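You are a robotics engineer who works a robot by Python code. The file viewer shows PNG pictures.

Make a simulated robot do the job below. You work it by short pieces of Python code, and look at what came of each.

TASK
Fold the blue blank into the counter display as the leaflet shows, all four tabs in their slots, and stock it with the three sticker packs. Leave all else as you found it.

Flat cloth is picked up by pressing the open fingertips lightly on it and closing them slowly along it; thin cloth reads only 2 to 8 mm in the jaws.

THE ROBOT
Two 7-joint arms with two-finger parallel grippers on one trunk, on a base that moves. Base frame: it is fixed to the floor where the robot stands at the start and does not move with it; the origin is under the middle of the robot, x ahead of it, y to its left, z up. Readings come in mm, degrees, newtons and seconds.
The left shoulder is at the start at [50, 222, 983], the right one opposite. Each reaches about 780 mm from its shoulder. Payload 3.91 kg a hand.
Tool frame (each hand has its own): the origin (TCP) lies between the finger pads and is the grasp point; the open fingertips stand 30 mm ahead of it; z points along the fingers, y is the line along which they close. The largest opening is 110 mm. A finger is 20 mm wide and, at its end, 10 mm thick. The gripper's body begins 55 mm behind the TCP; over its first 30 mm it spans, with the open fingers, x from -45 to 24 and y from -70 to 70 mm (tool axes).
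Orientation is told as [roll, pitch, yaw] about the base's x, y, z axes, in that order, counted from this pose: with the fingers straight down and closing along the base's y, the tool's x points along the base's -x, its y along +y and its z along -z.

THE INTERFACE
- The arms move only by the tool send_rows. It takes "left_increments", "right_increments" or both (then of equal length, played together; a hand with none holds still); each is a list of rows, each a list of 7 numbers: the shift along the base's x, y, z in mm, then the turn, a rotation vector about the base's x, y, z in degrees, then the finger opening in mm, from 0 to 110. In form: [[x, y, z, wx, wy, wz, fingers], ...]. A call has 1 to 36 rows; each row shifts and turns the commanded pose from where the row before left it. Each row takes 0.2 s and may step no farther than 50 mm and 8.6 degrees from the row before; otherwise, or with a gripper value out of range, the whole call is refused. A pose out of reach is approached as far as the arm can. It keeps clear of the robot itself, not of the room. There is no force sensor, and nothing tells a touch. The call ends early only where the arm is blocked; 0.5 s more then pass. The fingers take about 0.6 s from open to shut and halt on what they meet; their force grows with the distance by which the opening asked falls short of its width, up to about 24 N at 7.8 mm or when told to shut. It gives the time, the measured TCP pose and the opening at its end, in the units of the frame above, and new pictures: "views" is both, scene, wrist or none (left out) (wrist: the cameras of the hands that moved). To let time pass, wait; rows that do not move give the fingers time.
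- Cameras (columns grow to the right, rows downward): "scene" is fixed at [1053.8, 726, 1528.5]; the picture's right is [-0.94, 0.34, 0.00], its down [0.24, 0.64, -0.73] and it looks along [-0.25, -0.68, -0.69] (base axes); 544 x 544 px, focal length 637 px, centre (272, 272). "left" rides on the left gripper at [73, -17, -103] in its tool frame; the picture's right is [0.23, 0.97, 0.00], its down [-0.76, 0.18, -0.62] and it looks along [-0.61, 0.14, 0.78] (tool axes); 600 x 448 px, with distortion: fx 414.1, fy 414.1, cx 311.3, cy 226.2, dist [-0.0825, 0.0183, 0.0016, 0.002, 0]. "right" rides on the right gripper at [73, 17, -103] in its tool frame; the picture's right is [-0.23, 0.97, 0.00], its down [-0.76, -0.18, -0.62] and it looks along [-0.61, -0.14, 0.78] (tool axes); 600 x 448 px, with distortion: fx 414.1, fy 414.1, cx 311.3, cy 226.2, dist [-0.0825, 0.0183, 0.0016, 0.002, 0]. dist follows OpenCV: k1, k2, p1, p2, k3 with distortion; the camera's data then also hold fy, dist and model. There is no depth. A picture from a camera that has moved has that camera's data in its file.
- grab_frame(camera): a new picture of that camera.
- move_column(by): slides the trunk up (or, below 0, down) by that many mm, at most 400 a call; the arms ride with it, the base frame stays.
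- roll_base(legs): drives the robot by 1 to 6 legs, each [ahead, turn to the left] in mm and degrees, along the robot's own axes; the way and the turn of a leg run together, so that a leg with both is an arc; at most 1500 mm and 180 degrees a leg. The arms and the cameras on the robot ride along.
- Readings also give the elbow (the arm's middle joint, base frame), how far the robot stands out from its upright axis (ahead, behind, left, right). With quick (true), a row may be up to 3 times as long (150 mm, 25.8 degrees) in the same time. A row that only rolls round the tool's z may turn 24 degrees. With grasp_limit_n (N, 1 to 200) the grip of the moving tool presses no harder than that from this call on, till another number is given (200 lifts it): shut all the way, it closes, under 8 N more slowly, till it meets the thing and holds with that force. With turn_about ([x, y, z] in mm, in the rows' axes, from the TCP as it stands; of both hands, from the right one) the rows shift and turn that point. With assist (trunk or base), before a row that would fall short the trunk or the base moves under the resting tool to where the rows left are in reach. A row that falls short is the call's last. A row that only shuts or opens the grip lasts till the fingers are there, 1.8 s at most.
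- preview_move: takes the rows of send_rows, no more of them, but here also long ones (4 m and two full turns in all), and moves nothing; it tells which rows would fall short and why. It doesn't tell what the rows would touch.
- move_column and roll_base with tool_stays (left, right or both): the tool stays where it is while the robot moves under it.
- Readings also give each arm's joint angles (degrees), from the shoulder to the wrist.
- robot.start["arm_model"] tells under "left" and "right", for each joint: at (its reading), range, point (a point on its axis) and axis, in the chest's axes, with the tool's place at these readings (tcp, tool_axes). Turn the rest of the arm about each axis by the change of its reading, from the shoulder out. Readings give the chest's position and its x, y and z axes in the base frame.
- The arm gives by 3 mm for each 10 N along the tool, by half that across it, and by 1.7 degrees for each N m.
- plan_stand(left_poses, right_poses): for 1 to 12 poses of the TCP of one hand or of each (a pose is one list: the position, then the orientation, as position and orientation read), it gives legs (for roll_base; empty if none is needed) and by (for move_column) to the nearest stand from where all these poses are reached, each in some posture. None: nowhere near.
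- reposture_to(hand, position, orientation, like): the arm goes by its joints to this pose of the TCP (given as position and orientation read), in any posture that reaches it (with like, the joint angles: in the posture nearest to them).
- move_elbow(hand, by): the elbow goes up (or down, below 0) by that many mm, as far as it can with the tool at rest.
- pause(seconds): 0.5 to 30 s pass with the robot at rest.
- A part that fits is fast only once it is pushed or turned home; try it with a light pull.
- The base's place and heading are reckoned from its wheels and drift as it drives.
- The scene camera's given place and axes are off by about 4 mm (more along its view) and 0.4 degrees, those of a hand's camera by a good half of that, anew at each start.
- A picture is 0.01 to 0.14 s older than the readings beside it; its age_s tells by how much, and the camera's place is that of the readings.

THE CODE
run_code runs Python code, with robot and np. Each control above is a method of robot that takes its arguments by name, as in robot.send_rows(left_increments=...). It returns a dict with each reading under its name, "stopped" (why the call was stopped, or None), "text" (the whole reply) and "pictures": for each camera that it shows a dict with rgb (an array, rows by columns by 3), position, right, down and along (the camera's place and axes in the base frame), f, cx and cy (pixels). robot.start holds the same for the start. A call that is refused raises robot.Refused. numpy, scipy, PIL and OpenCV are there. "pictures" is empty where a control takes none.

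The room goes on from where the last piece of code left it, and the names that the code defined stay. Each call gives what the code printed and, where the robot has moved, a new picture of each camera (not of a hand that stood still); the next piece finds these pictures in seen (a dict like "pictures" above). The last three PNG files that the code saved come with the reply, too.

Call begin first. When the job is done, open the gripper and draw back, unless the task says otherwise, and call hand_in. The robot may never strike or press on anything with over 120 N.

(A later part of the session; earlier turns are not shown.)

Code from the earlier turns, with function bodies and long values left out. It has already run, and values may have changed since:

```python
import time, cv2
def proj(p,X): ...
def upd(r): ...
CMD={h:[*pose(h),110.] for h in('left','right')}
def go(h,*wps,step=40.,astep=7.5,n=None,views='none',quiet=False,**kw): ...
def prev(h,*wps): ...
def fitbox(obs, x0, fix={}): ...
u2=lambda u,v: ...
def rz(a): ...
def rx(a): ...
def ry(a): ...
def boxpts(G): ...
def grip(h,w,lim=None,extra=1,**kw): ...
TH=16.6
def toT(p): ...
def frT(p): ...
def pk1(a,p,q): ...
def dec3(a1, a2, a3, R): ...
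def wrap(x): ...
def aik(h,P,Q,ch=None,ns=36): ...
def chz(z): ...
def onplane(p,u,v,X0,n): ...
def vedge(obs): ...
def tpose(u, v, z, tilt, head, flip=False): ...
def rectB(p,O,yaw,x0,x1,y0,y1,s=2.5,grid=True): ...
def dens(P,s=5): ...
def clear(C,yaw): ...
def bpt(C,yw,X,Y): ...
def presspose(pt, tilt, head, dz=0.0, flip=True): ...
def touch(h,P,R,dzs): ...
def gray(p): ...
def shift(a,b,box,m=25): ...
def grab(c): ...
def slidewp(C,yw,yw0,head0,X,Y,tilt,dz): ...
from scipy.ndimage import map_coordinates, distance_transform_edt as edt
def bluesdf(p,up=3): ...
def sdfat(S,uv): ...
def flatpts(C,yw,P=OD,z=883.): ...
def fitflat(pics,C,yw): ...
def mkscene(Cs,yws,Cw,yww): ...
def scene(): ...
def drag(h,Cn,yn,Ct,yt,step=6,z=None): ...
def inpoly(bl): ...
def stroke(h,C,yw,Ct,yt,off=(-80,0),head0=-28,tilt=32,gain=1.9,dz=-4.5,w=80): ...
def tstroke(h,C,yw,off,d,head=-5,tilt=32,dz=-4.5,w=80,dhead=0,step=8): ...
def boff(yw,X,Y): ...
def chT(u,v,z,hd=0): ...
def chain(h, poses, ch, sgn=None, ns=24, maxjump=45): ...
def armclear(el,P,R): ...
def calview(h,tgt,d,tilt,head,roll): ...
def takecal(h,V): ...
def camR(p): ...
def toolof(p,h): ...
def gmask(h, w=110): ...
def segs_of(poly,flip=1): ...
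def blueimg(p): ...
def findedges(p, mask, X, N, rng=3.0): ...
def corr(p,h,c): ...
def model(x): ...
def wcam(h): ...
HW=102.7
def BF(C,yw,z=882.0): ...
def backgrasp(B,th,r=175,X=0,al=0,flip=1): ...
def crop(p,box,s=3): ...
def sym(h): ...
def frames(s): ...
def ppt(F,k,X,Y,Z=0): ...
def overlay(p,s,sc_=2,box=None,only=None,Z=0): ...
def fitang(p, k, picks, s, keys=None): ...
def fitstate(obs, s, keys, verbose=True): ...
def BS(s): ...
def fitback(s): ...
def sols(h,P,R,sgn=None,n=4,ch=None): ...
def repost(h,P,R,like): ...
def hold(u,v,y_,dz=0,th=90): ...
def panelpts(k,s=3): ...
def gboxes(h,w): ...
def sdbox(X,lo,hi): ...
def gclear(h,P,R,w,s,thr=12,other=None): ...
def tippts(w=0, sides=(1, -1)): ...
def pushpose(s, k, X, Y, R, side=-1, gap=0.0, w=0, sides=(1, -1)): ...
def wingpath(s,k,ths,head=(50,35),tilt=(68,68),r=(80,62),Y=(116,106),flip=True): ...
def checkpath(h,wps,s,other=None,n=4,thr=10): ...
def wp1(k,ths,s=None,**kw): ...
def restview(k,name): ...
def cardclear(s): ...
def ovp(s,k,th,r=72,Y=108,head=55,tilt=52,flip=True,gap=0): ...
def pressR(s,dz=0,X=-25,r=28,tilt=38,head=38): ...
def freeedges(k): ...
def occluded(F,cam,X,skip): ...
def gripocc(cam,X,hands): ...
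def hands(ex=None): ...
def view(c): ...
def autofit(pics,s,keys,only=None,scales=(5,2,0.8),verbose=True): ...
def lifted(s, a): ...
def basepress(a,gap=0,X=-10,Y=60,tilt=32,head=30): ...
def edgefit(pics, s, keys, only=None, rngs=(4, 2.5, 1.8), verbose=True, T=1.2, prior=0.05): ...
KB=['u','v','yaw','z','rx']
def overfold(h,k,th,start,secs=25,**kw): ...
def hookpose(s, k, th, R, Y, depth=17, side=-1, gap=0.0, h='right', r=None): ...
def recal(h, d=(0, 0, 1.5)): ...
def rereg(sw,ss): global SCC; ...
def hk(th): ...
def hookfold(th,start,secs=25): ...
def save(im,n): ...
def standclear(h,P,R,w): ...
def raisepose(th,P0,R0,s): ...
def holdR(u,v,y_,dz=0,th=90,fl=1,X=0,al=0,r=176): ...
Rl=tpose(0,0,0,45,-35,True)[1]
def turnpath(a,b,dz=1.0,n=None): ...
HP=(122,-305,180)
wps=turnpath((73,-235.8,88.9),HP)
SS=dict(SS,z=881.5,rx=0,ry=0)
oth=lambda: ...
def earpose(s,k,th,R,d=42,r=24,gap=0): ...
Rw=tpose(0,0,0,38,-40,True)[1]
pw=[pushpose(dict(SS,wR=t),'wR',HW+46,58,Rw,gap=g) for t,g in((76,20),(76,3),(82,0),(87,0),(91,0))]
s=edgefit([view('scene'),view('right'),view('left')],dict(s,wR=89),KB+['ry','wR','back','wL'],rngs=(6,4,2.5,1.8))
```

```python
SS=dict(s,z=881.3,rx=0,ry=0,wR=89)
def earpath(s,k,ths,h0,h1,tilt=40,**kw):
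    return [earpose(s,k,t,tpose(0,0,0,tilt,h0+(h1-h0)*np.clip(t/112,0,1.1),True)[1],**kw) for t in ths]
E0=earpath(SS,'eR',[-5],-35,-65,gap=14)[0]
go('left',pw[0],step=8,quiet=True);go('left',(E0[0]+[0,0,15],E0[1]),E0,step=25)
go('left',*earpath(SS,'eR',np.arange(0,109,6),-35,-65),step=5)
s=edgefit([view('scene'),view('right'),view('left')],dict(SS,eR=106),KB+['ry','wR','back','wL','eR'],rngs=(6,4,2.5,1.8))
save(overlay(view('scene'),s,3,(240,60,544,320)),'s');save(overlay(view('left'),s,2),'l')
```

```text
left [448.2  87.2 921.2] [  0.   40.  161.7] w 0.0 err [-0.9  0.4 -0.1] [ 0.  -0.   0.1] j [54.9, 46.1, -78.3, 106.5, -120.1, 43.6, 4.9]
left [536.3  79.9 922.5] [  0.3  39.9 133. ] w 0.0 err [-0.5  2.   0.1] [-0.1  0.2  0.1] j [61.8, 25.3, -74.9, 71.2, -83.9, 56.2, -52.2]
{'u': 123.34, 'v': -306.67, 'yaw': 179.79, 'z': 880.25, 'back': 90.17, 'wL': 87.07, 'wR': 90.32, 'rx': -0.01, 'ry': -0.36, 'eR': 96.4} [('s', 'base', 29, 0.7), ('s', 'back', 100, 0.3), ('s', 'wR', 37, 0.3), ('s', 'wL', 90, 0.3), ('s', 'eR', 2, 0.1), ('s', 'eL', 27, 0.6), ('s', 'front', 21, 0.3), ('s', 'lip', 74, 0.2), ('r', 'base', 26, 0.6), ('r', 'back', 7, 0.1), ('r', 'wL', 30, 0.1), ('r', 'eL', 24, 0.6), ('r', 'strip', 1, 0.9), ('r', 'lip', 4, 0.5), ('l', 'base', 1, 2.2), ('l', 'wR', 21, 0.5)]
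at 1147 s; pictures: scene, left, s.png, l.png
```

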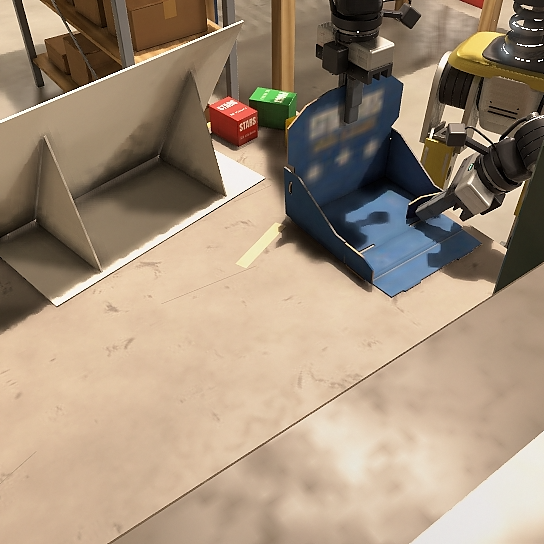

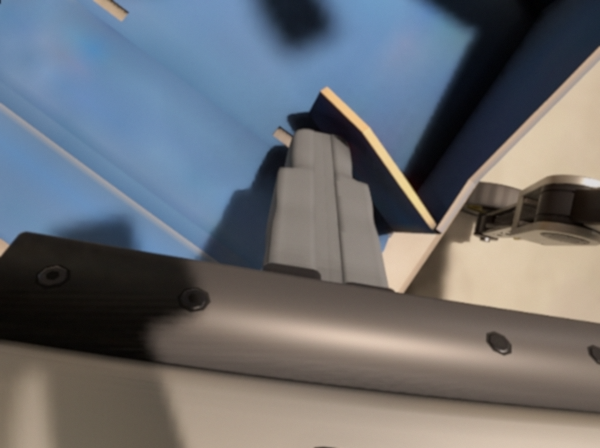

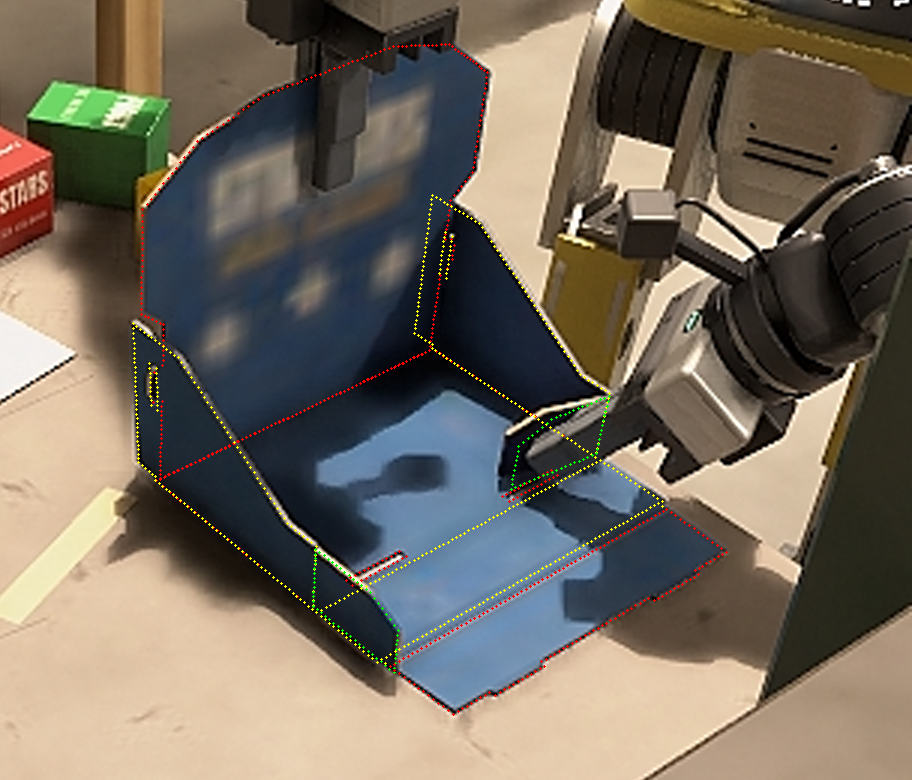

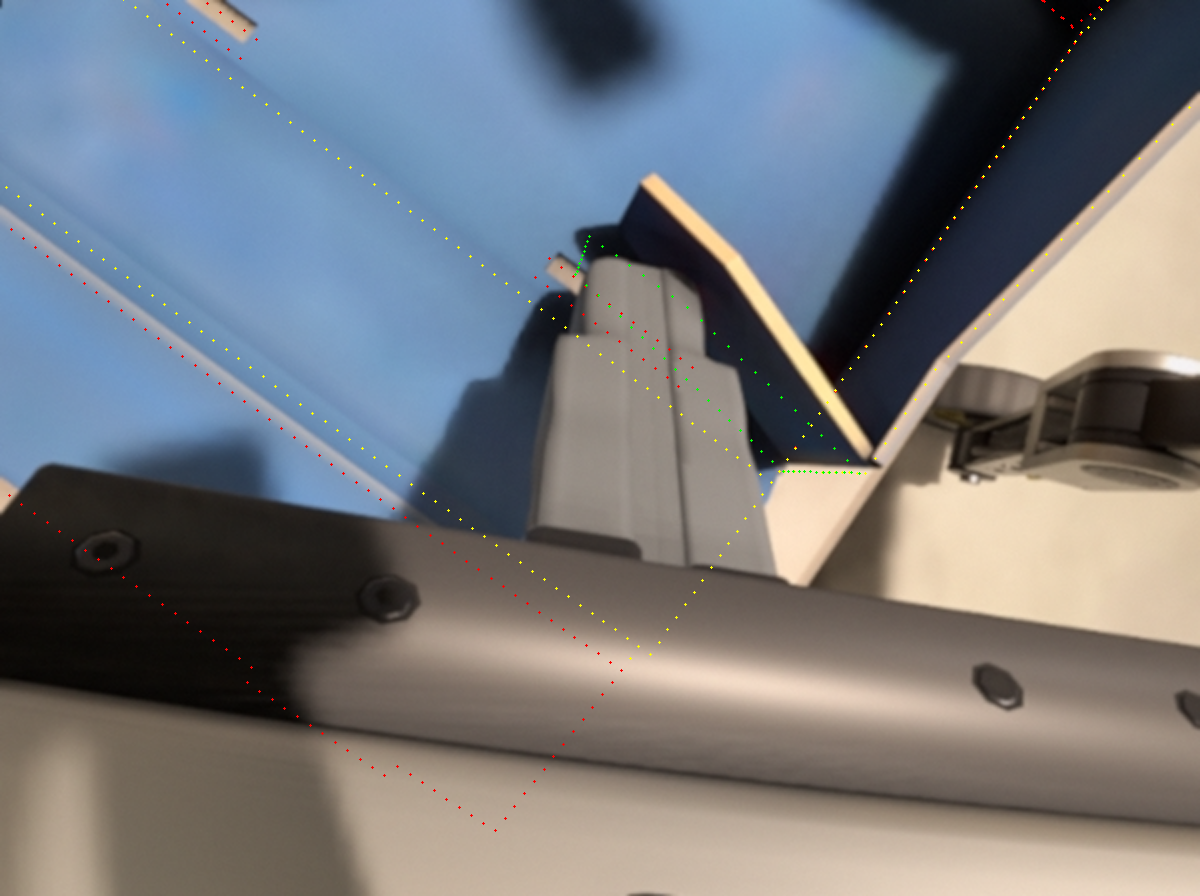

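```python
def cutscan(p,s,k,line,angs):
    im=p['rgb'].astype(np.float32);t=cv2.GaussianBlur(im[...,0]-0.6*im[...,2],(0,0),1.0);D=np.vstack([np.linspace(line[i],line[i+1],12) for i in range(len(line)-1)]);o=[]
    for a in angs:
        F=frames(dict(s,**{k:a}));uv=proj(p,np.c_[D,np.zeros(len(D))]@F[k][1].T+F[k][0]);o.append(map_coordinates(t,[uv[:,1],uv[:,0]],order=1).mean())
    o=np.array(o);w=np.clip(o-(o.max()+np.median(o))/2,0,None);w[np.abs(angs-angs[o.argmax()])>4]=0
    return round(float(w@angs/w.sum()),1),round(float(o.max()-np.median(o)))
def earang(p,s,k):
    sg=1 if k=='eR' else -1
    return cutscan(p,s,k,np.array([(sg*143.9,-10),(sg*143.9,-36),(sg*134.4,-55)]),np.arange(55,130,0.25))
print(earang(view('left'),s,'eR'),earang(view('scene'),s,'eR'))
```

```text
(111.9, 90) (108.1, 44)
at 1147 s; pictures: none, as the robot has not moved
```

```python
go('left',*earpath(SS,'eR',[110],-35,-65),step=3)
upd(robot.pause(seconds=22));print(earang(view('left'),s,'eR'))
go('left',*earpath(SS,'eR',np.arange(104,67,-6),-35,-65),step=5);upd(robot.pause(seconds=0.6))
s=edgefit([view('scene'),view('right'),view('left')],dict(s,eR=85),KB+['ry','wR','back','wL'],rngs=(4,2.5,1.8))
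print(earang(view('left'),s,'eR'),earang(view('scene'),s,'eR'))
```

```text
left [537.3  78.3 922.2] [  0.3  39.8 132.4] w 0.0 err [ 0.1  1.7 -0.2] [-0.   0.3  0.1] j [61.8, 25.0, -74.8, 70.7, -83.7, 56.5, -52.9]
(115.0, 64)
left [517.8 100.7 921.9] [  0.   39.9 143.3] w 0.0 err [-1.1  1.  -0.3] [ 0.1  0.1 -0.1] j [60.6, 32.1, -75.9, 79.8, -90.0, 49.7, -38.5]
{'u': 122.93, 'v': -305.96, 'yaw': 179.81, 'z': 880.55, 'back': 89.82, 'wL': 86.86, 'wR': 88.33, 'rx': 0.14, 'ry': -0.49, 'eR': 85} [('s', 'base', 28, 0.7), ('s', 'back', 101, 0.4), ('s', 'wR', 44, 0.4), ('s', 'wL', 84, 0.2), ('s', 'eR', 15, 1.4), ('s', 'eL', 27, 0.5), ('s', 'front', 16, 0.3), ('s', 'strip', 1, 1.1), ('s', 'lip', 80, 0.2), ('r', 'base', 25, 0.5), ('r', 'back', 7, 0.1), ('r', 'wL', 30, 0.1), ('r', 'eL', 22, 0.4), ('r', 'strip', 1, 1.6), ('r', 'lip', 4, 0.9), ('l', 'base', 1, 0.3), ('l', 'wR', 17, 0.4)]
(92.2, 95) (85.6, 79)
at 1172 s; pictures: scene, left
```

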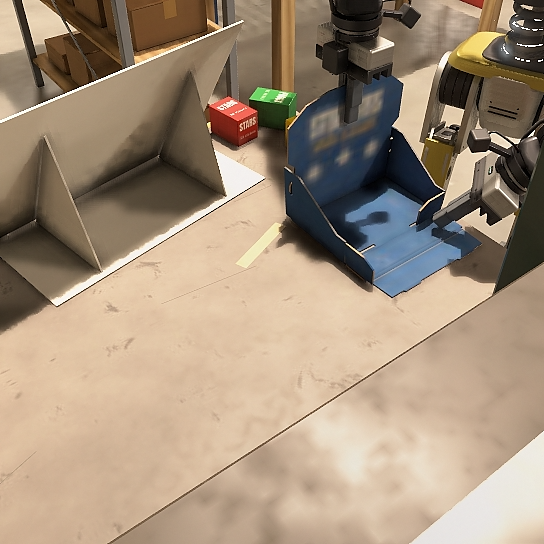

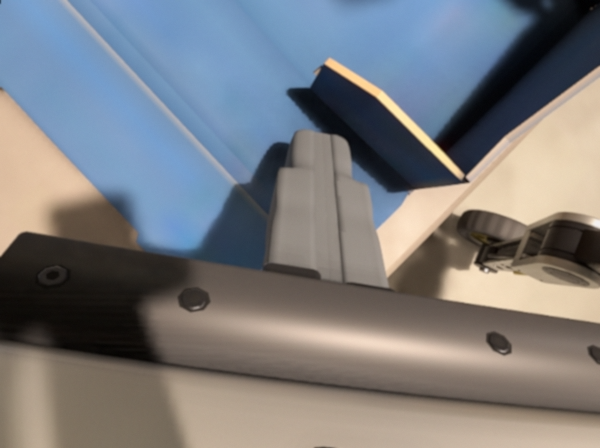

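```python
SS=dict(s,eR=89)
go('left',(CMD['left'][0]+rz(TH)@[-15,10,25],None),(frT([-90,-110,1030]),Rl),step=25)
HP2=(138,-250,270)
wps=turnpath(HP,HP2);prev('right',*wps[2::3],wps[-1]);print(sols('right',*wps[-1],-1,n=2))
```

```text
left [ 376.7   98.6 1028.5] [  0.   45.1 161.6] w 0.0 err [ 1.9  0.5 -1.5] [-0.  -0.1 -0. ] j [60.2, 66.6, -72.0, 127.2, -107.6, 44.3, 3.8]
min clear [103  83  75]
every row is in reach
[([100, 7, -111, 48, 111, -83, -31], 30, [-15.0, -486.0, 1279.0]), ([96, 8, -101, 48, 102, -87, -30], 28, [-11.0, -490.0, 1262.0])]
at 1174 s; pictures: scene, left
```

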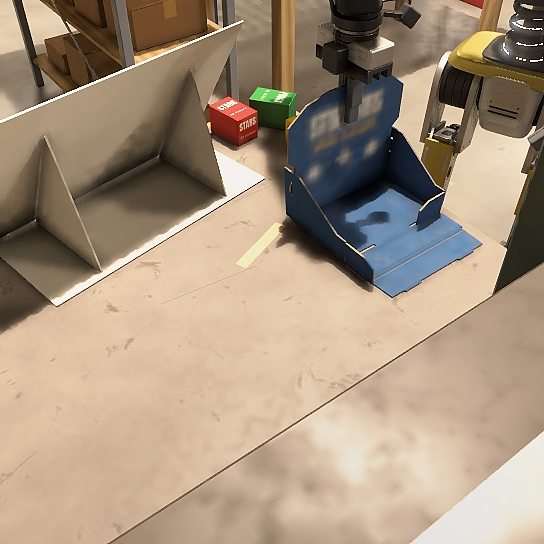

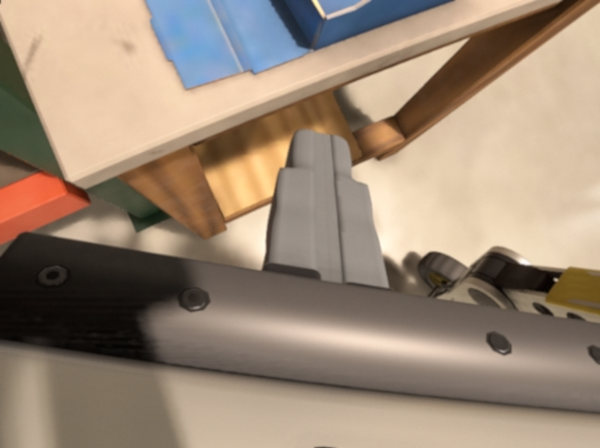

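```python
go('right',(CMD['right'][0]+[0,0,1],None),quiet=True);go('right',*wps,step=12);go('right',holdR(*HP2),step=3)
SS=edgefit([view('scene'),view('right'),view('left')],dict(SS,u=HP2[0],v=HP2[1],yaw=HP2[2],z=880.5),KB+['ry','wR','back','wL'],rngs=(6,4,2.5,1.8))
S2=dict(SS,z=881.3,rx=0,ry=0,wL=89)
for th in(0,30,60,90,112):
    P,R=earpath(S2,'eL',[th],-60,-25)[0]
    print(th,toT(P).round(1),sols('left',P,R,1,n=1),gclear('left',P,R,0,dict(S2,eL=th),10,oth()))
save(overlay(view('left'),SS,2),'l')
```

```text
right [ 644.4   31.9 1057.5] [  0.    0.  106.4] w 2.5 err [ 1.  -0.1 -1.5] [ 0.  -0.  -0.2] j [99.2, 7.3, -108.5, 48.5, 108.4, -83.5, -30.0]
right [ 644.3   31.9 1057.2] [  0.1   0.1 106.5] w 2.5 err [ 0.9 -0.1 -0.8] [-0.1  0.1 -0.1] j [99.1, 7.0, -108.4, 47.8, 108.4, -83.6, -30.4]
{'u': 138.8, 'v': -246.27, 'yaw': 270.08, 'z': 882.89, 'back': 88.9, 'wL': 88.87, 'wR': 88.32, 'rx': -0.21, 'ry': -1.6, 'eR': 89} [('s', 'back', 74, 0.7), ('s', 'wR', 4, 0.5), ('s', 'wL', 59, 0.2), ('s', 'eL', 38, 0.6), ('s', 'front', 13, 0.1), ('s', 'lip', 53, 0.2), ('r', 'base', 26, 0.7), ('r', 'wL', 30, 0.1), ('r', 'eL', 20, 0.3), ('r', 'front', 1, 0.3), ('r', 'strip', 1, 0.3), ('r', 'lip', 4, 0.4), ('l', 'base', 22, 0.6), ('l', 'front', 6, 1.2), ('l', 'lip', 55, 0.5)]
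0 [ -28.  -116.   921.5] [([56, 46, -74, 94, -86, 52, -47], 50, [-355.0, 92.0, 1113.0])] {'tip+:eL': -1.4, 'tip-:eL': 2.9}
30 [ -30.6 -141.1  921.8] [([58, 47, -80, 102, -98, 43, -25], 42, [-354.0, 95.0, 1120.0])] {'tip+:eL': -1.1, 'tip+:front': 9.9, 'tip+:strip': 9.9, 'tip-:eL': 0.1, 'tip-:front': 9.9}
60 [ -23.3 -164.3  922.2] [([62, 44, -86, 106, -115, 40, 1], 38, [-338.0, 90.0, 1126.0])] {'tip+:eL': 0.6, 'tip-:eL': -1.0}
90 [  -6.2 -177.9  922.3] [([64, 40, -90, 106, -128, 41, 23], 36, [-316.0, 80.0, 1128.0])] {'tip+:eL': 3.4, 'tip-:eL': -1.0}
112 [   9.1 -180.2  922.5] [([66, 37, -92, 104, -135, 44, 35], 29, [-301.0, 71.0, 1128.0])] {'tip+:eL': 5.3, 'tip-:eL': -1.0, 'fin-:eL': 7.6}
at 1181 s; pictures: scene, right, l.png
```

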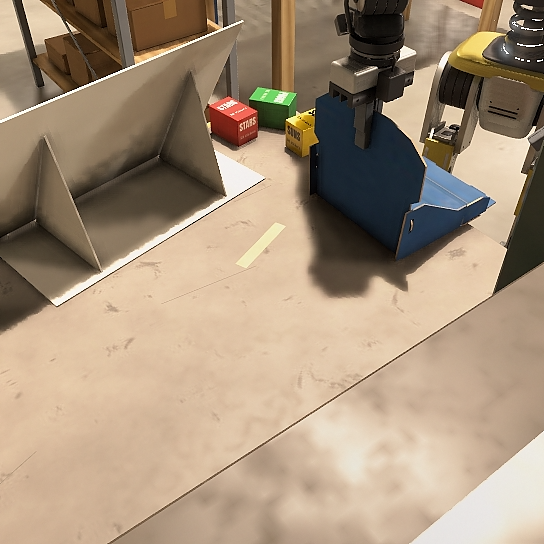

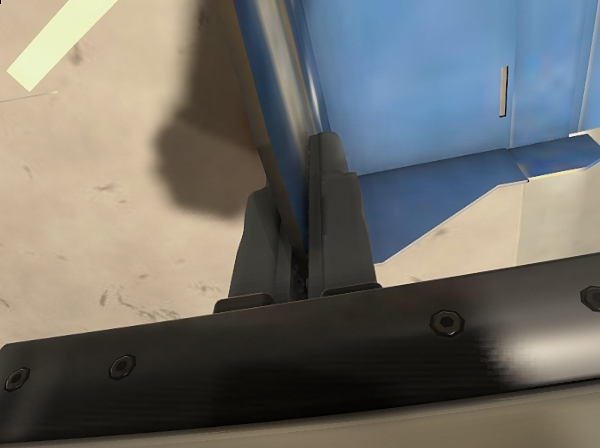

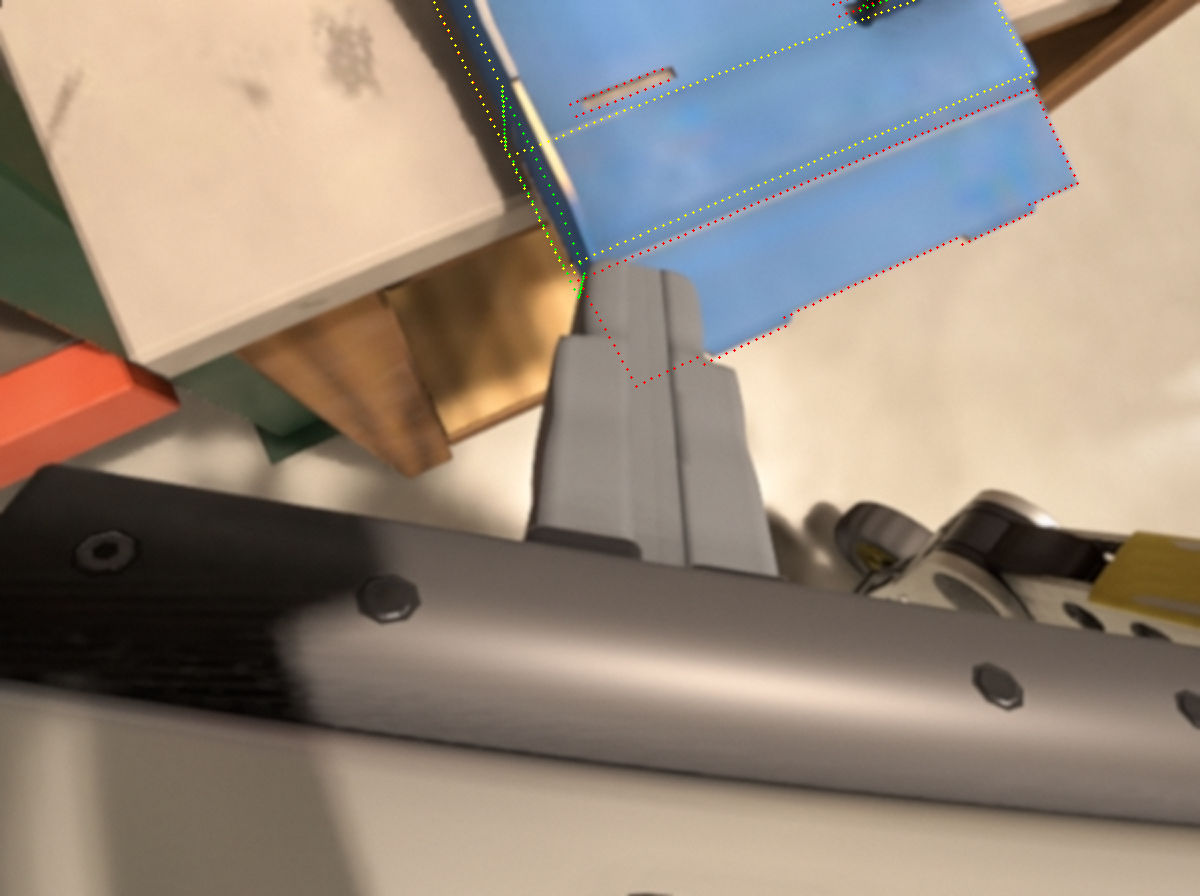

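```python
SS=dict(SS,u=139.3,v=-249.5,z=881.3,rx=0,ry=0,back=89.7,wL=87.3)
E0=earpath(SS,'eL',[-5],-60,-25,gap=16)[0]
go('left',(E0[0]+[0,0,50],E0[1]),step=25)
s=edgefit([view('left')],SS,['u','v','yaw'],rngs=(6,4,2.5,1.8));save(overlay(view('left'),s,2),'l')
go('left',E0,step=15)
s=edgefit([view('left')],s,['u','v','yaw'],rngs=(4,2.5,1.8));save(overlay(view('left'),s,2),'l2')
```

```text
left [434.7 127.9 967.7] [  0.   40.2 136.5] w 0.0 err [ 1.   0.7 -2.7] [-0.1 -0.1 -0.1] j [61.7, 48.9, -73.3, 95.0, -80.4, 56.1, -47.0]
{'u': 138.8, 'v': -248.89, 'yaw': 270.34, 'z': 881.3, 'back': 89.7, 'wL': 87.3, 'wR': 88.32, 'rx': 0, 'ry': 0, 'eR': 89} [('l', 'base', 23, 0.1), ('l', 'wL', 10, 0.4), ('l', 'eL', 17, 1.0), ('l', 'front', 6, 0.5), ('l', 'lip', 57, 0.4)]
left [434.2 126.4 918.7] [  0.1  40.1 136.5] w 0.0 err [ 0.5 -0.8 -1.7] [-0.1 -0.  -0.2] j [58.1, 47.0, -76.4, 90.9, -80.8, 50.9, -51.6]
{'u': 137.88, 'v': -249.86, 'yaw': 270.58, 'z': 881.3, 'back': 89.7, 'wL': 87.3, 'wR': 88.32, 'rx': 0, 'ry': 0, 'eR': 89} [('l', 'eL', 33, 0.7), ('l', 'front', 14, 1.2), ('l', 'lip', 44, 0.5)]
at 1184 s; pictures: scene, left, l.png, l2.png
```

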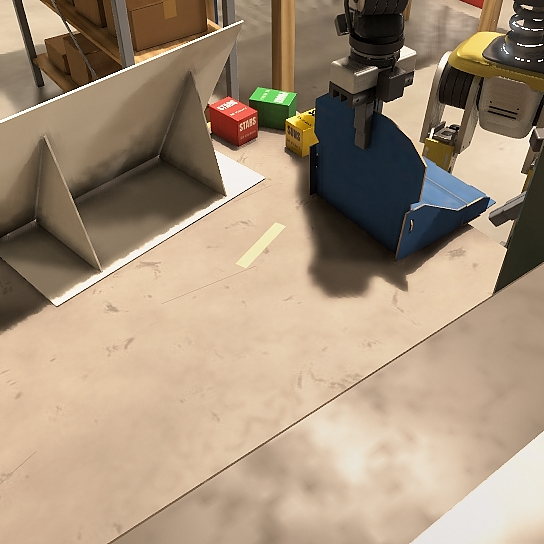

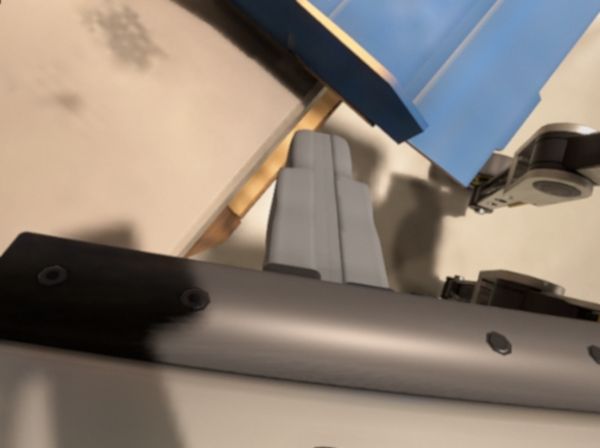

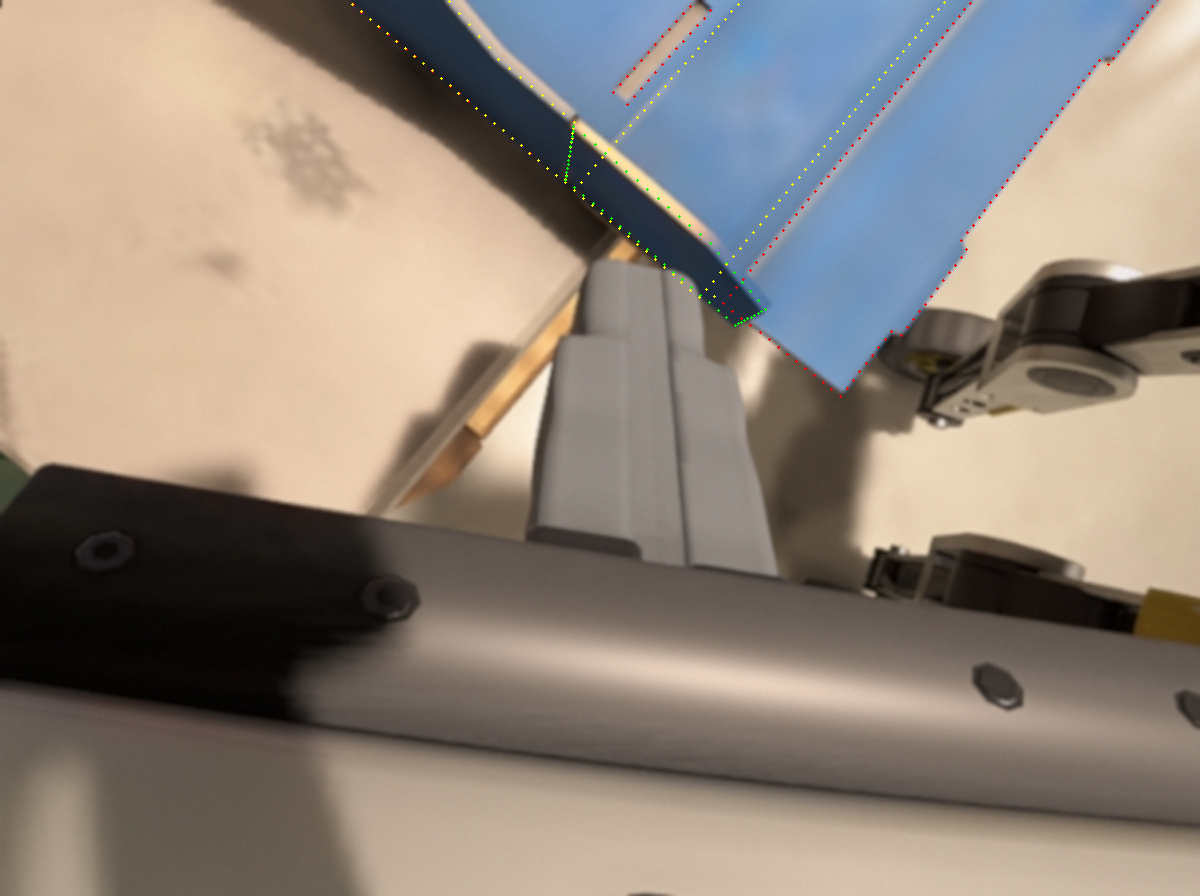

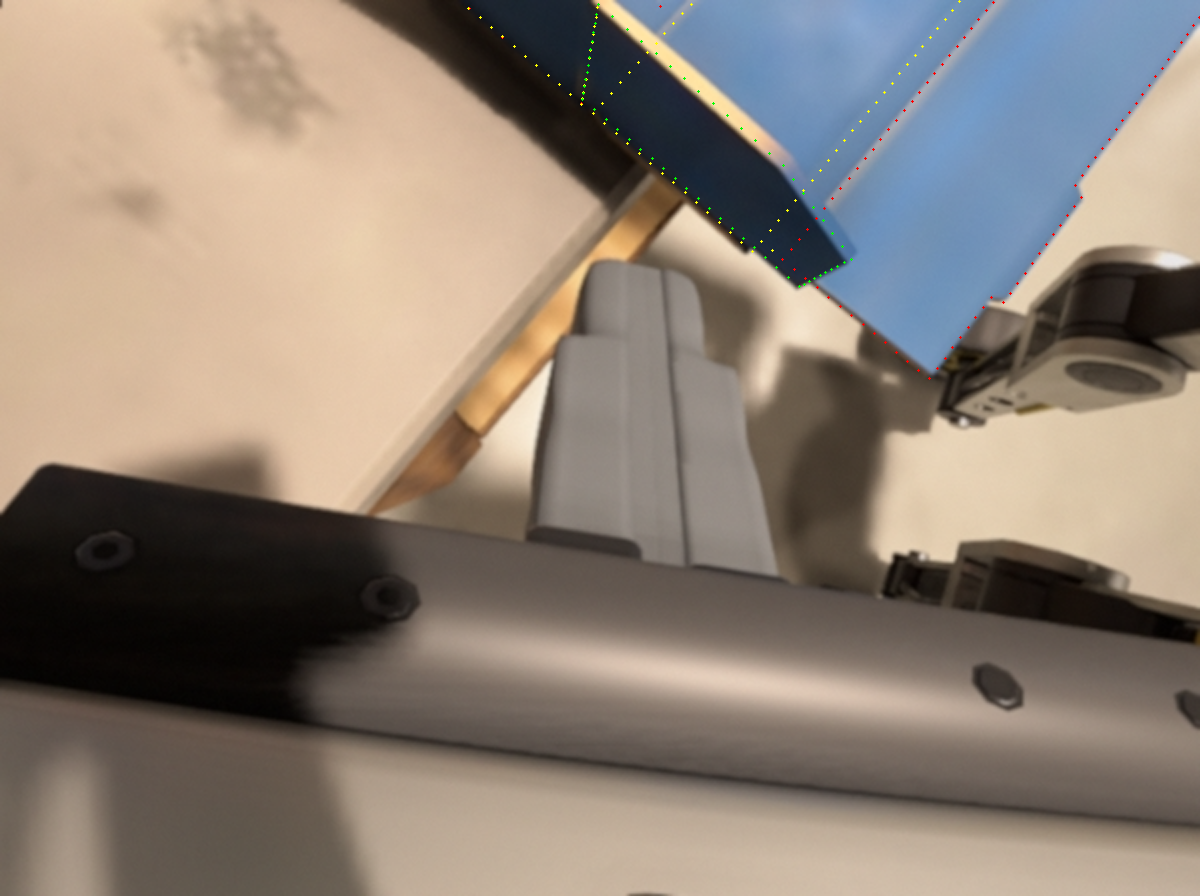

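```python
SS=dict(SS,u=138.6,v=-249.4,yaw=270.3,wL=89)
go('left',*earpath(SS,'eL',np.r_[np.arange(0,109,6),110],-60,-25),step=5)
print(earang(view('left'),SS,'eL'),earang(view('right'),SS,'eL'));save(view('left')['rgb'],'held')
upd(robot.pause(seconds=22))
go('left',*earpath(SS,'eL',np.arange(104,67,-6),-60,-25),step=5);upd(robot.pause(seconds=0.6))
print(earang(view('left'),SS,'eL'),earang(view('right'),SS,'eL'))
s=edgefit([view('scene'),view('right'),view('left')],dict(SS,eL=88),['u','v','yaw','wL'],rngs=(4,2.5,1.8));save(overlay(view('right'),s,2),'r')
```

```text
left [488.4  57.1 923.5] [ -0.1  39.9 171. ] w 0.0 err [-0.7  2.   1. ] [0.1 0.1 0.1] j [54.2, 36.0, -77.3, 104.7, -135.6, 51.0, 25.0]
(111.7, 45) (89.1, 7)
left [460.1  58.  922.6] [ -0.3  40.  157.6] w 0.0 err [0.4 0.1 0.4] [ 0.2 -0.1 -0.1] j [56.3, 42.6, -80.2, 106.5, -120.6, 44.1, 4.7]
(86.5, 77) (57.0, 54)
{'u': 137.93, 'v': -248.04, 'yaw': 269.08, 'z': 881.3, 'back': 89.7, 'wL': 86.37, 'wR': 88.32, 'rx': 0, 'ry': 0, 'eR': 89, 'eL': 88} [('s', 'back', 97, 0.6), ('s', 'wR', 5, 0.2), ('s', 'wL', 83, 0.6), ('s', 'eL', 6, 1.0), ('s', 'front', 14, 0.4), ('s', 'lip', 45, 0.7), ('r', 'base', 26, 1.1), ('r', 'back', 7, 0.6), ('r', 'wL', 29, 0.8), ('r', 'eL', 12, 0.6), ('r', 'front', 7, 0.1), ('l', 'eL', 3, 5.1), ('l', 'lip', 27, 0.7)]
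at 1214 s; pictures: scene, left, held.png, r.png
```

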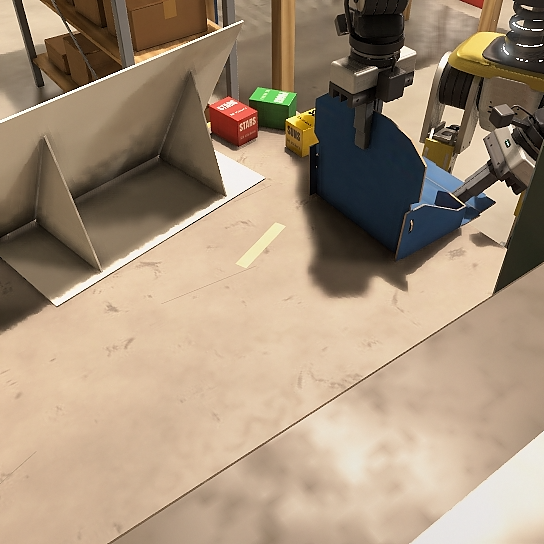

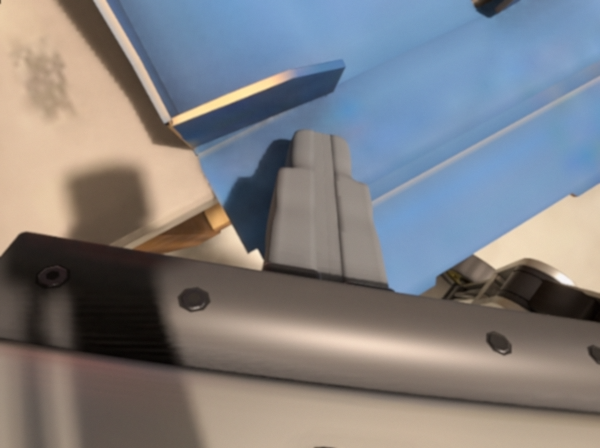

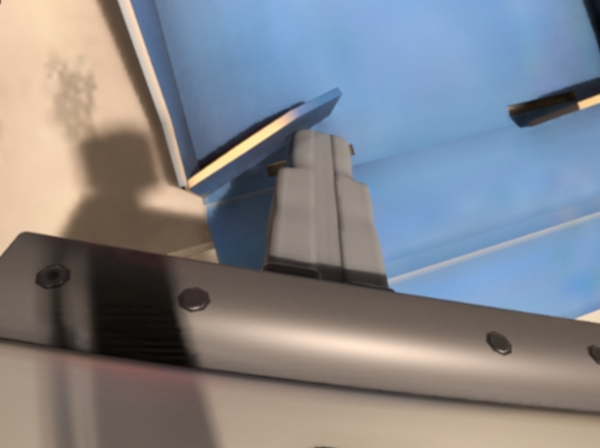

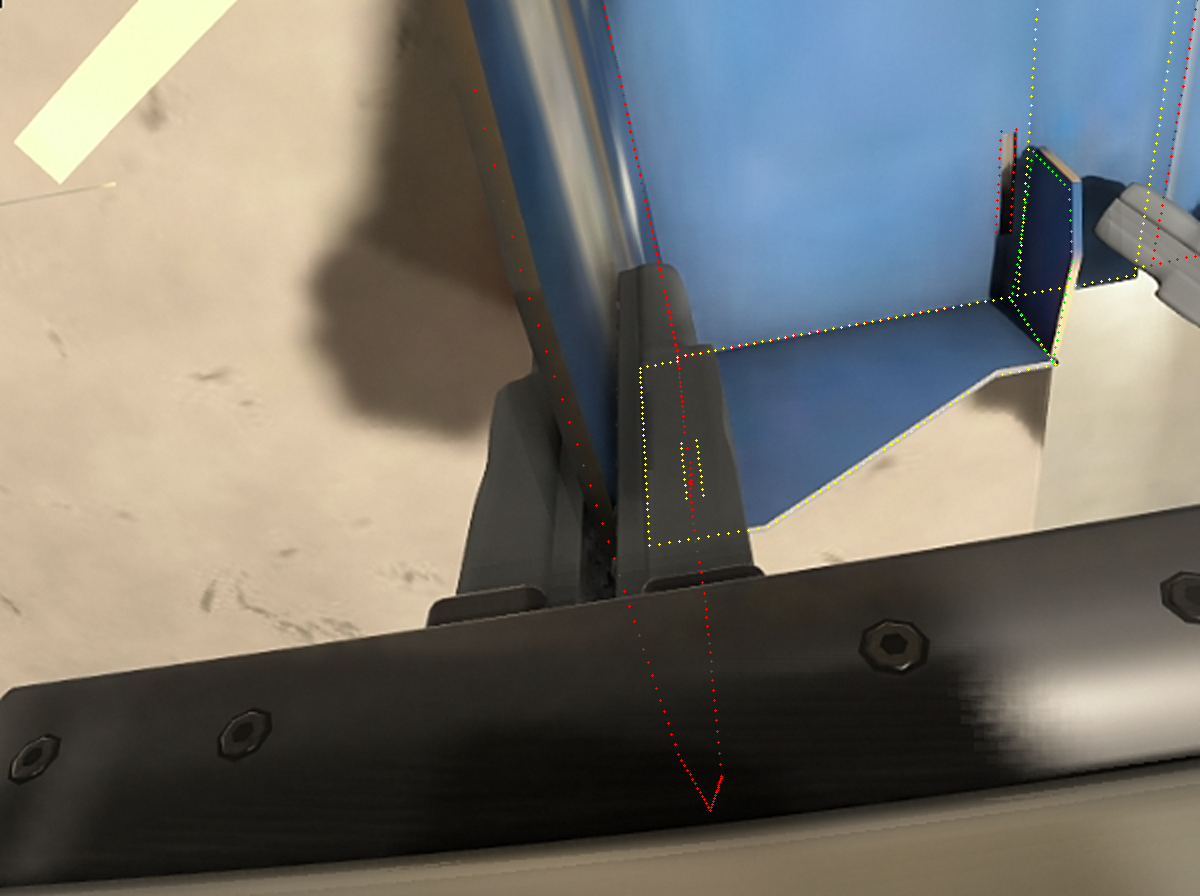

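```python
SS=dict(SS,wL=87,wR=88,eL=86,eR=89,front=0,strip=0,lip=0)
def frontpose(th,gap=0,r=32):
    f=np.clip(th/90,0,1);R=tpose(0,0,0,96+(55-96)*f,-42+4*f,True)[1]
    return pushpose(dict(SS,front=th),'front',-72,-r,R,gap=gap)
for th,g in((0,14),(0,0),(15,0),(30,0),(45,0),(60,0),(75,0),(91,0)):
    P,R=frontpose(th,g);print(th,toT(P).round(1),sols('left',P,R,1,n=1),gclear('left',P,R,0,dict(SS,front=th),8,oth()))
P,R=frontpose(0,14);F0=(P-R[:,2]*85,R)
wps=[(CMD['left'][0]+rz(TH)@[-25,10,15],None),(frT([-130,-90,940]),tpose(0,0,0,70,-42,True)[1]),F0,(P,R)]
print(toT(F0[0]),checkpath('left',wps,SS,oth()));prev('left',*wps,*[frontpose(t) for t in(0,30,60,90)])
```

```text
0 [ -34.  -160.7  853.3] [([8, 21, -29, 70, -39, 51, -123], 44, [-436.0, -53.0, 954.0])] {'tip-:table': 7.3}
0 [ -34.  -160.7  867.3] [([8, 23, -30, 74, -38, 49, -122], 46, [-441.0, -45.0, 957.0])] {'tip+:front': -0.2, 'tip+:strip': 0.8, 'tip+:lip': 1.6, 'tip-:front': -0.2, 'tip-:strip': 1.7, 'tip-:lip': 2.6, 'tip-:table': 7.3, 'fin+:front': 7.0, 'fin+:strip': 2.9, 'fin+:lip': 2.7, 'fin-:front': 2.8, 'fin-:strip': 2.7, 'fin-:lip': 2.8}
15 [ -36.7 -162.1  878.2] [([12, 33, -42, 84, -31, 34, -120], 52, [-447.0, 2.0, 982.0])] {'tip+:front': 1.1, 'tip+:strip': 3.6, 'tip+:lip': 5.1, 'tip-:front': -0.8, 'tip-:strip': 3.5, 'tip-:lip': 5.0, 'fin+:strip': 6.5, 'fin+:lip': 6.0, 'fin-:front': 3.3, 'fin-:strip': 3.4, 'fin-:lip': 4.9}
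30 [ -36.5 -163.2  889.5] [([8, 32, -35, 92, -59, 31, -95], 52, [-459.0, -6.0, 977.0])] {'tip+:front': 2.0, 'tip+:strip': 5.4, 'tip+:lip': 7.4, 'tip-:front': -0.9, 'tip-:strip': 4.2, 'tip-:lip': 6.3, 'fin-:front': 3.9, 'fin-:strip': 3.9, 'fin-:lip': 5.6}
45 [ -33.4 -164.   900.3] [([35, 48, -74, 98, -9, 10, -124], 46, [-411.0, 77.0, 1059.0])] {'tip+:front': 3.0, 'tip+:strip': 6.9, 'tip-:front': -0.9, 'tip-:strip': 4.9, 'tip-:lip': 7.5, 'fin-:front': 5.6, 'fin-:strip': 5.2, 'fin-:lip': 6.2}
60 [ -27.8 -164.8  909.8] [([42, 49, -78, 102, -75, 6, -53], 42, [-398.0, 86.0, 1077.0])] {'tip+:front': 3.8, 'tip-:front': -0.6, 'tip-:strip': 5.5, 'fin-:front': 7.9, 'fin-:strip': 7.2, 'fin-:lip': 7.4}
75 [ -20.4 -165.6  917.7] [([48, 49, -81, 105, -116, 13, -8], 39, [-382.0, 91.0, 1092.0])] {'tip+:front': 4.2, 'tip-:eL': 6.9, 'tip-:front': -1.4, 'tip-:strip': 6.1}
91 [ -11.1 -166.7  923.7] [([55, 47, -84, 105, -121, 22, 3], 39, [-361.0, 91.0, 1106.0])] {'tip+:eL': 4.0, 'tip+:front': 4.3, 'tip-:eL': -0.9, 'tip-:front': -1.2, 'tip-:strip': 6.5}
[ -96.8 -104.2  844.4] {'tip-:table': 7.3}
every row is in reach
at 1214 s; pictures: scene
```

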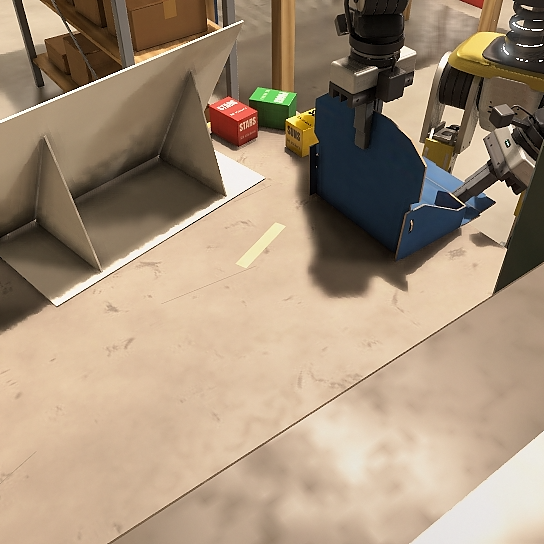

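```python
def frontpose(th,gap=0,r=35):
    f=np.clip(th/90,0,1);R=tpose(0,0,0,96+(52-96)*f,-54+8*f,True)[1]
    return pushpose(dict(SS,front=th),'front',-72,-(r-3*f),R,gap=gap)
for th,g in((0,12),(30,0),(45,0),(60,0),(91,0)):
    P,R=frontpose(th,g);print(th,toT(P).round(1),sols('left',P,R,1,n=1),{k:v for k,v in gclear('left',P,R,0,dict(SS,front=th),12,oth()).items() if k[:3] not in('tip','fin') or 'table' in k})
P,R=frontpose(0,12);F0=(P-R[:,2]*85,R)
wps=[(CMD['left'][0]+rz(TH)@[-25,10,15],None),(frT([-120,-80,940]),tpose(0,0,0,70,-54,True)[1]),F0]
print(checkpath('left',wps+[(P,R)],SS,oth()));prev('left',*wps,(P,R))
go('left',*wps,step=25)
s=edgefit([view('right'),view('scene')],SS,['u','v','yaw','front'],rngs=(4,2.5,1.8));save(overlay(view('left'),SS,2),'l')
```

```text
0 [ -32.9 -157.1  855.3] [([21, 26, -45, 60, -29, 61, -125], 47, [-394.0, -14.0, 979.0])] {'tip-:table': 9.7, 'body:table': 8.7}
30 [ -35.5 -159.4  891. ] [([23, 40, -52, 85, -38, 37, -106], 59, [-420.0, 40.0, 1015.0])] {}
45 [ -31.9 -160.3  902.1] [([36, 46, -69, 92, -35, 25, -100], 52, [-402.0, 74.0, 1057.0])] {'tip-:table': 11.1}
60 [ -26.  -161.3  911.7] [([42, 48, -73, 97, -58, 21, -72], 47, [-391.0, 84.0, 1076.0])] {'tip-:table': 11.6}
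91 [  -9.  -164.1  925.1] [([55, 46, -81, 101, -98, 29, -24], 43, [-354.0, 89.0, 1106.0])] {}
{'tip-:table': 9.7, 'body:table': 8.7}
every row is in reach
left [374.1 120.3 845.3] [178.6  83.9 -38.8] w 0.0 err [-1.7 -0.3 -1.1] [-0.2  0.  -0. ] j [19.2, 34.4, -45.7, 56.8, -21.8, 71.1, -128.6]
{'u': 138.15, 'v': -247.76, 'yaw': 269.07, 'z': 881.3, 'back': 89.7, 'wL': 87, 'wR': 88, 'rx': 0, 'ry': 0, 'eR': 89, 'eL': 86, 'front': 0.91, 'strip': 0, 'lip': 0} [('r', 'base', 20, 0.7), ('r', 'back', 7, 0.5), ('r', 'wL', 30, 0.2), ('r', 'eL', 20, 1.0), ('r', 'front', 8, 0.4), ('r', 'strip', 1, 1.8), ('r', 'lip', 2, 1.9), ('s', 'back', 95, 0.6), ('s', 'wR', 5, 0.3), ('s', 'wL', 81, 0.8), ('s', 'eL', 5, 1.1), ('s', 'front', 14, 0.4), ('s', 'strip', 1, 0.3), ('s', 'lip', 61, 0.2)]
at 1217 s; pictures: scene, left, l.png
```

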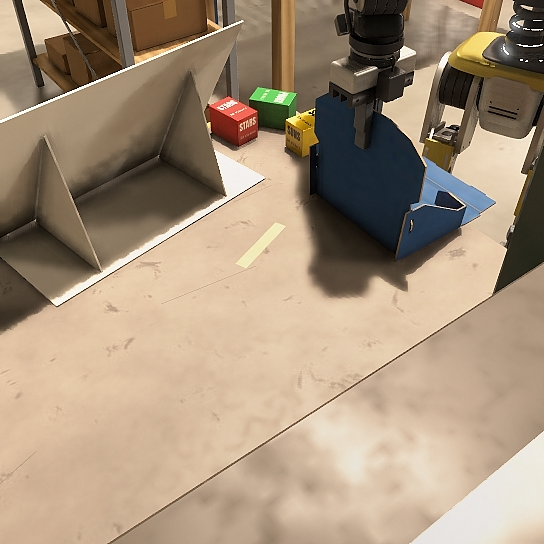

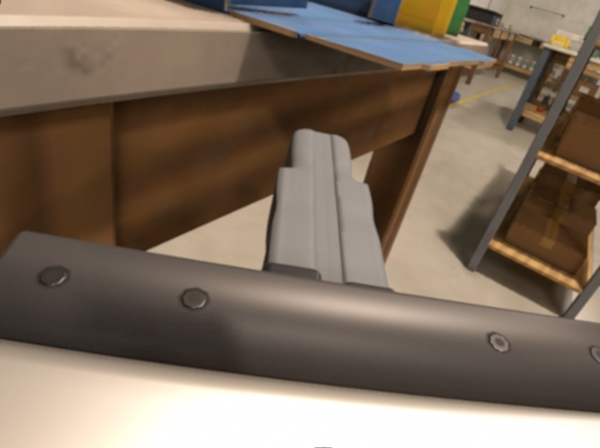

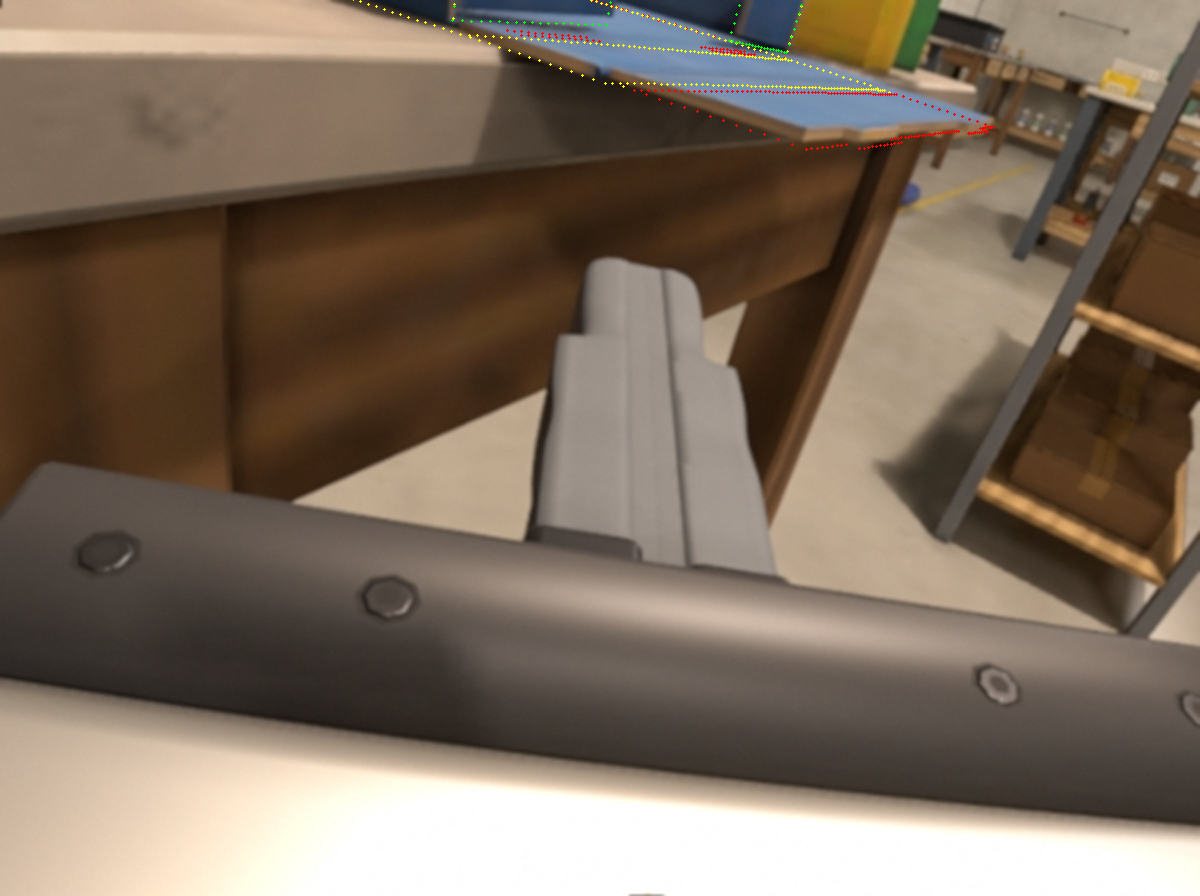

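```python
go('left',frontpose(0,12),step=12)
go('left',*[frontpose(t) for t in np.arange(0,61,6)],step=4)
s=edgefit([view('right'),view('scene'),view('left')],dict(SS,front=58),['u','v','yaw','front','rx','strip'],rngs=(8,6,4,2.5,1.8));save(overlay(view('right'),s,2),'r')
```

```text
left [442.2  70.5 853.8] [178.1  84.2 -39.4] w 0.0 err [-0.8  1.2 -1.5] [-0.   0.3 -0.1] j [22.1, 26.8, -47.8, 59.4, -25.4, 60.9, -126.5]
left [448.6  68.7 908.6] [  1.4  66.2 149.3] w 0.0 err [-2.2  1.5 -3.1] [-0.2  0.7  0.1] j [46.6, 48.4, -79.8, 96.2, -49.4, 18.7, -78.6]
{'u': 135.47, 'v': -250.59, 'yaw': 269.62, 'z': 881.3, 'back': 89.7, 'wL': 87, 'wR': 88, 'rx': -0.88, 'ry': 0, 'eR': 89, 'eL': 86, 'front': 49.14, 'strip': -2.0, 'lip': 0} [('r', 'base', 20, 0.4), ('r', 'back', 7, 0.6), ('r', 'wL', 30, 0.4), ('r', 'eL', 10, 0.7), ('r', 'front', 8, 0.4), ('s', 'back', 97, 0.3), ('s', 'wR', 4, 0.7), ('s', 'wL', 86, 0.4), ('s', 'eL', 3, 0.9), ('s', 'front', 14, 0.1), ('s', 'lip', 74, 0.5), ('l', 'eR', 1, 1.5), ('l', 'eL', 1, 0.3), ('l', 'lip', 35, 1.5)]
at 1224 s; pictures: scene, left, r.png
```

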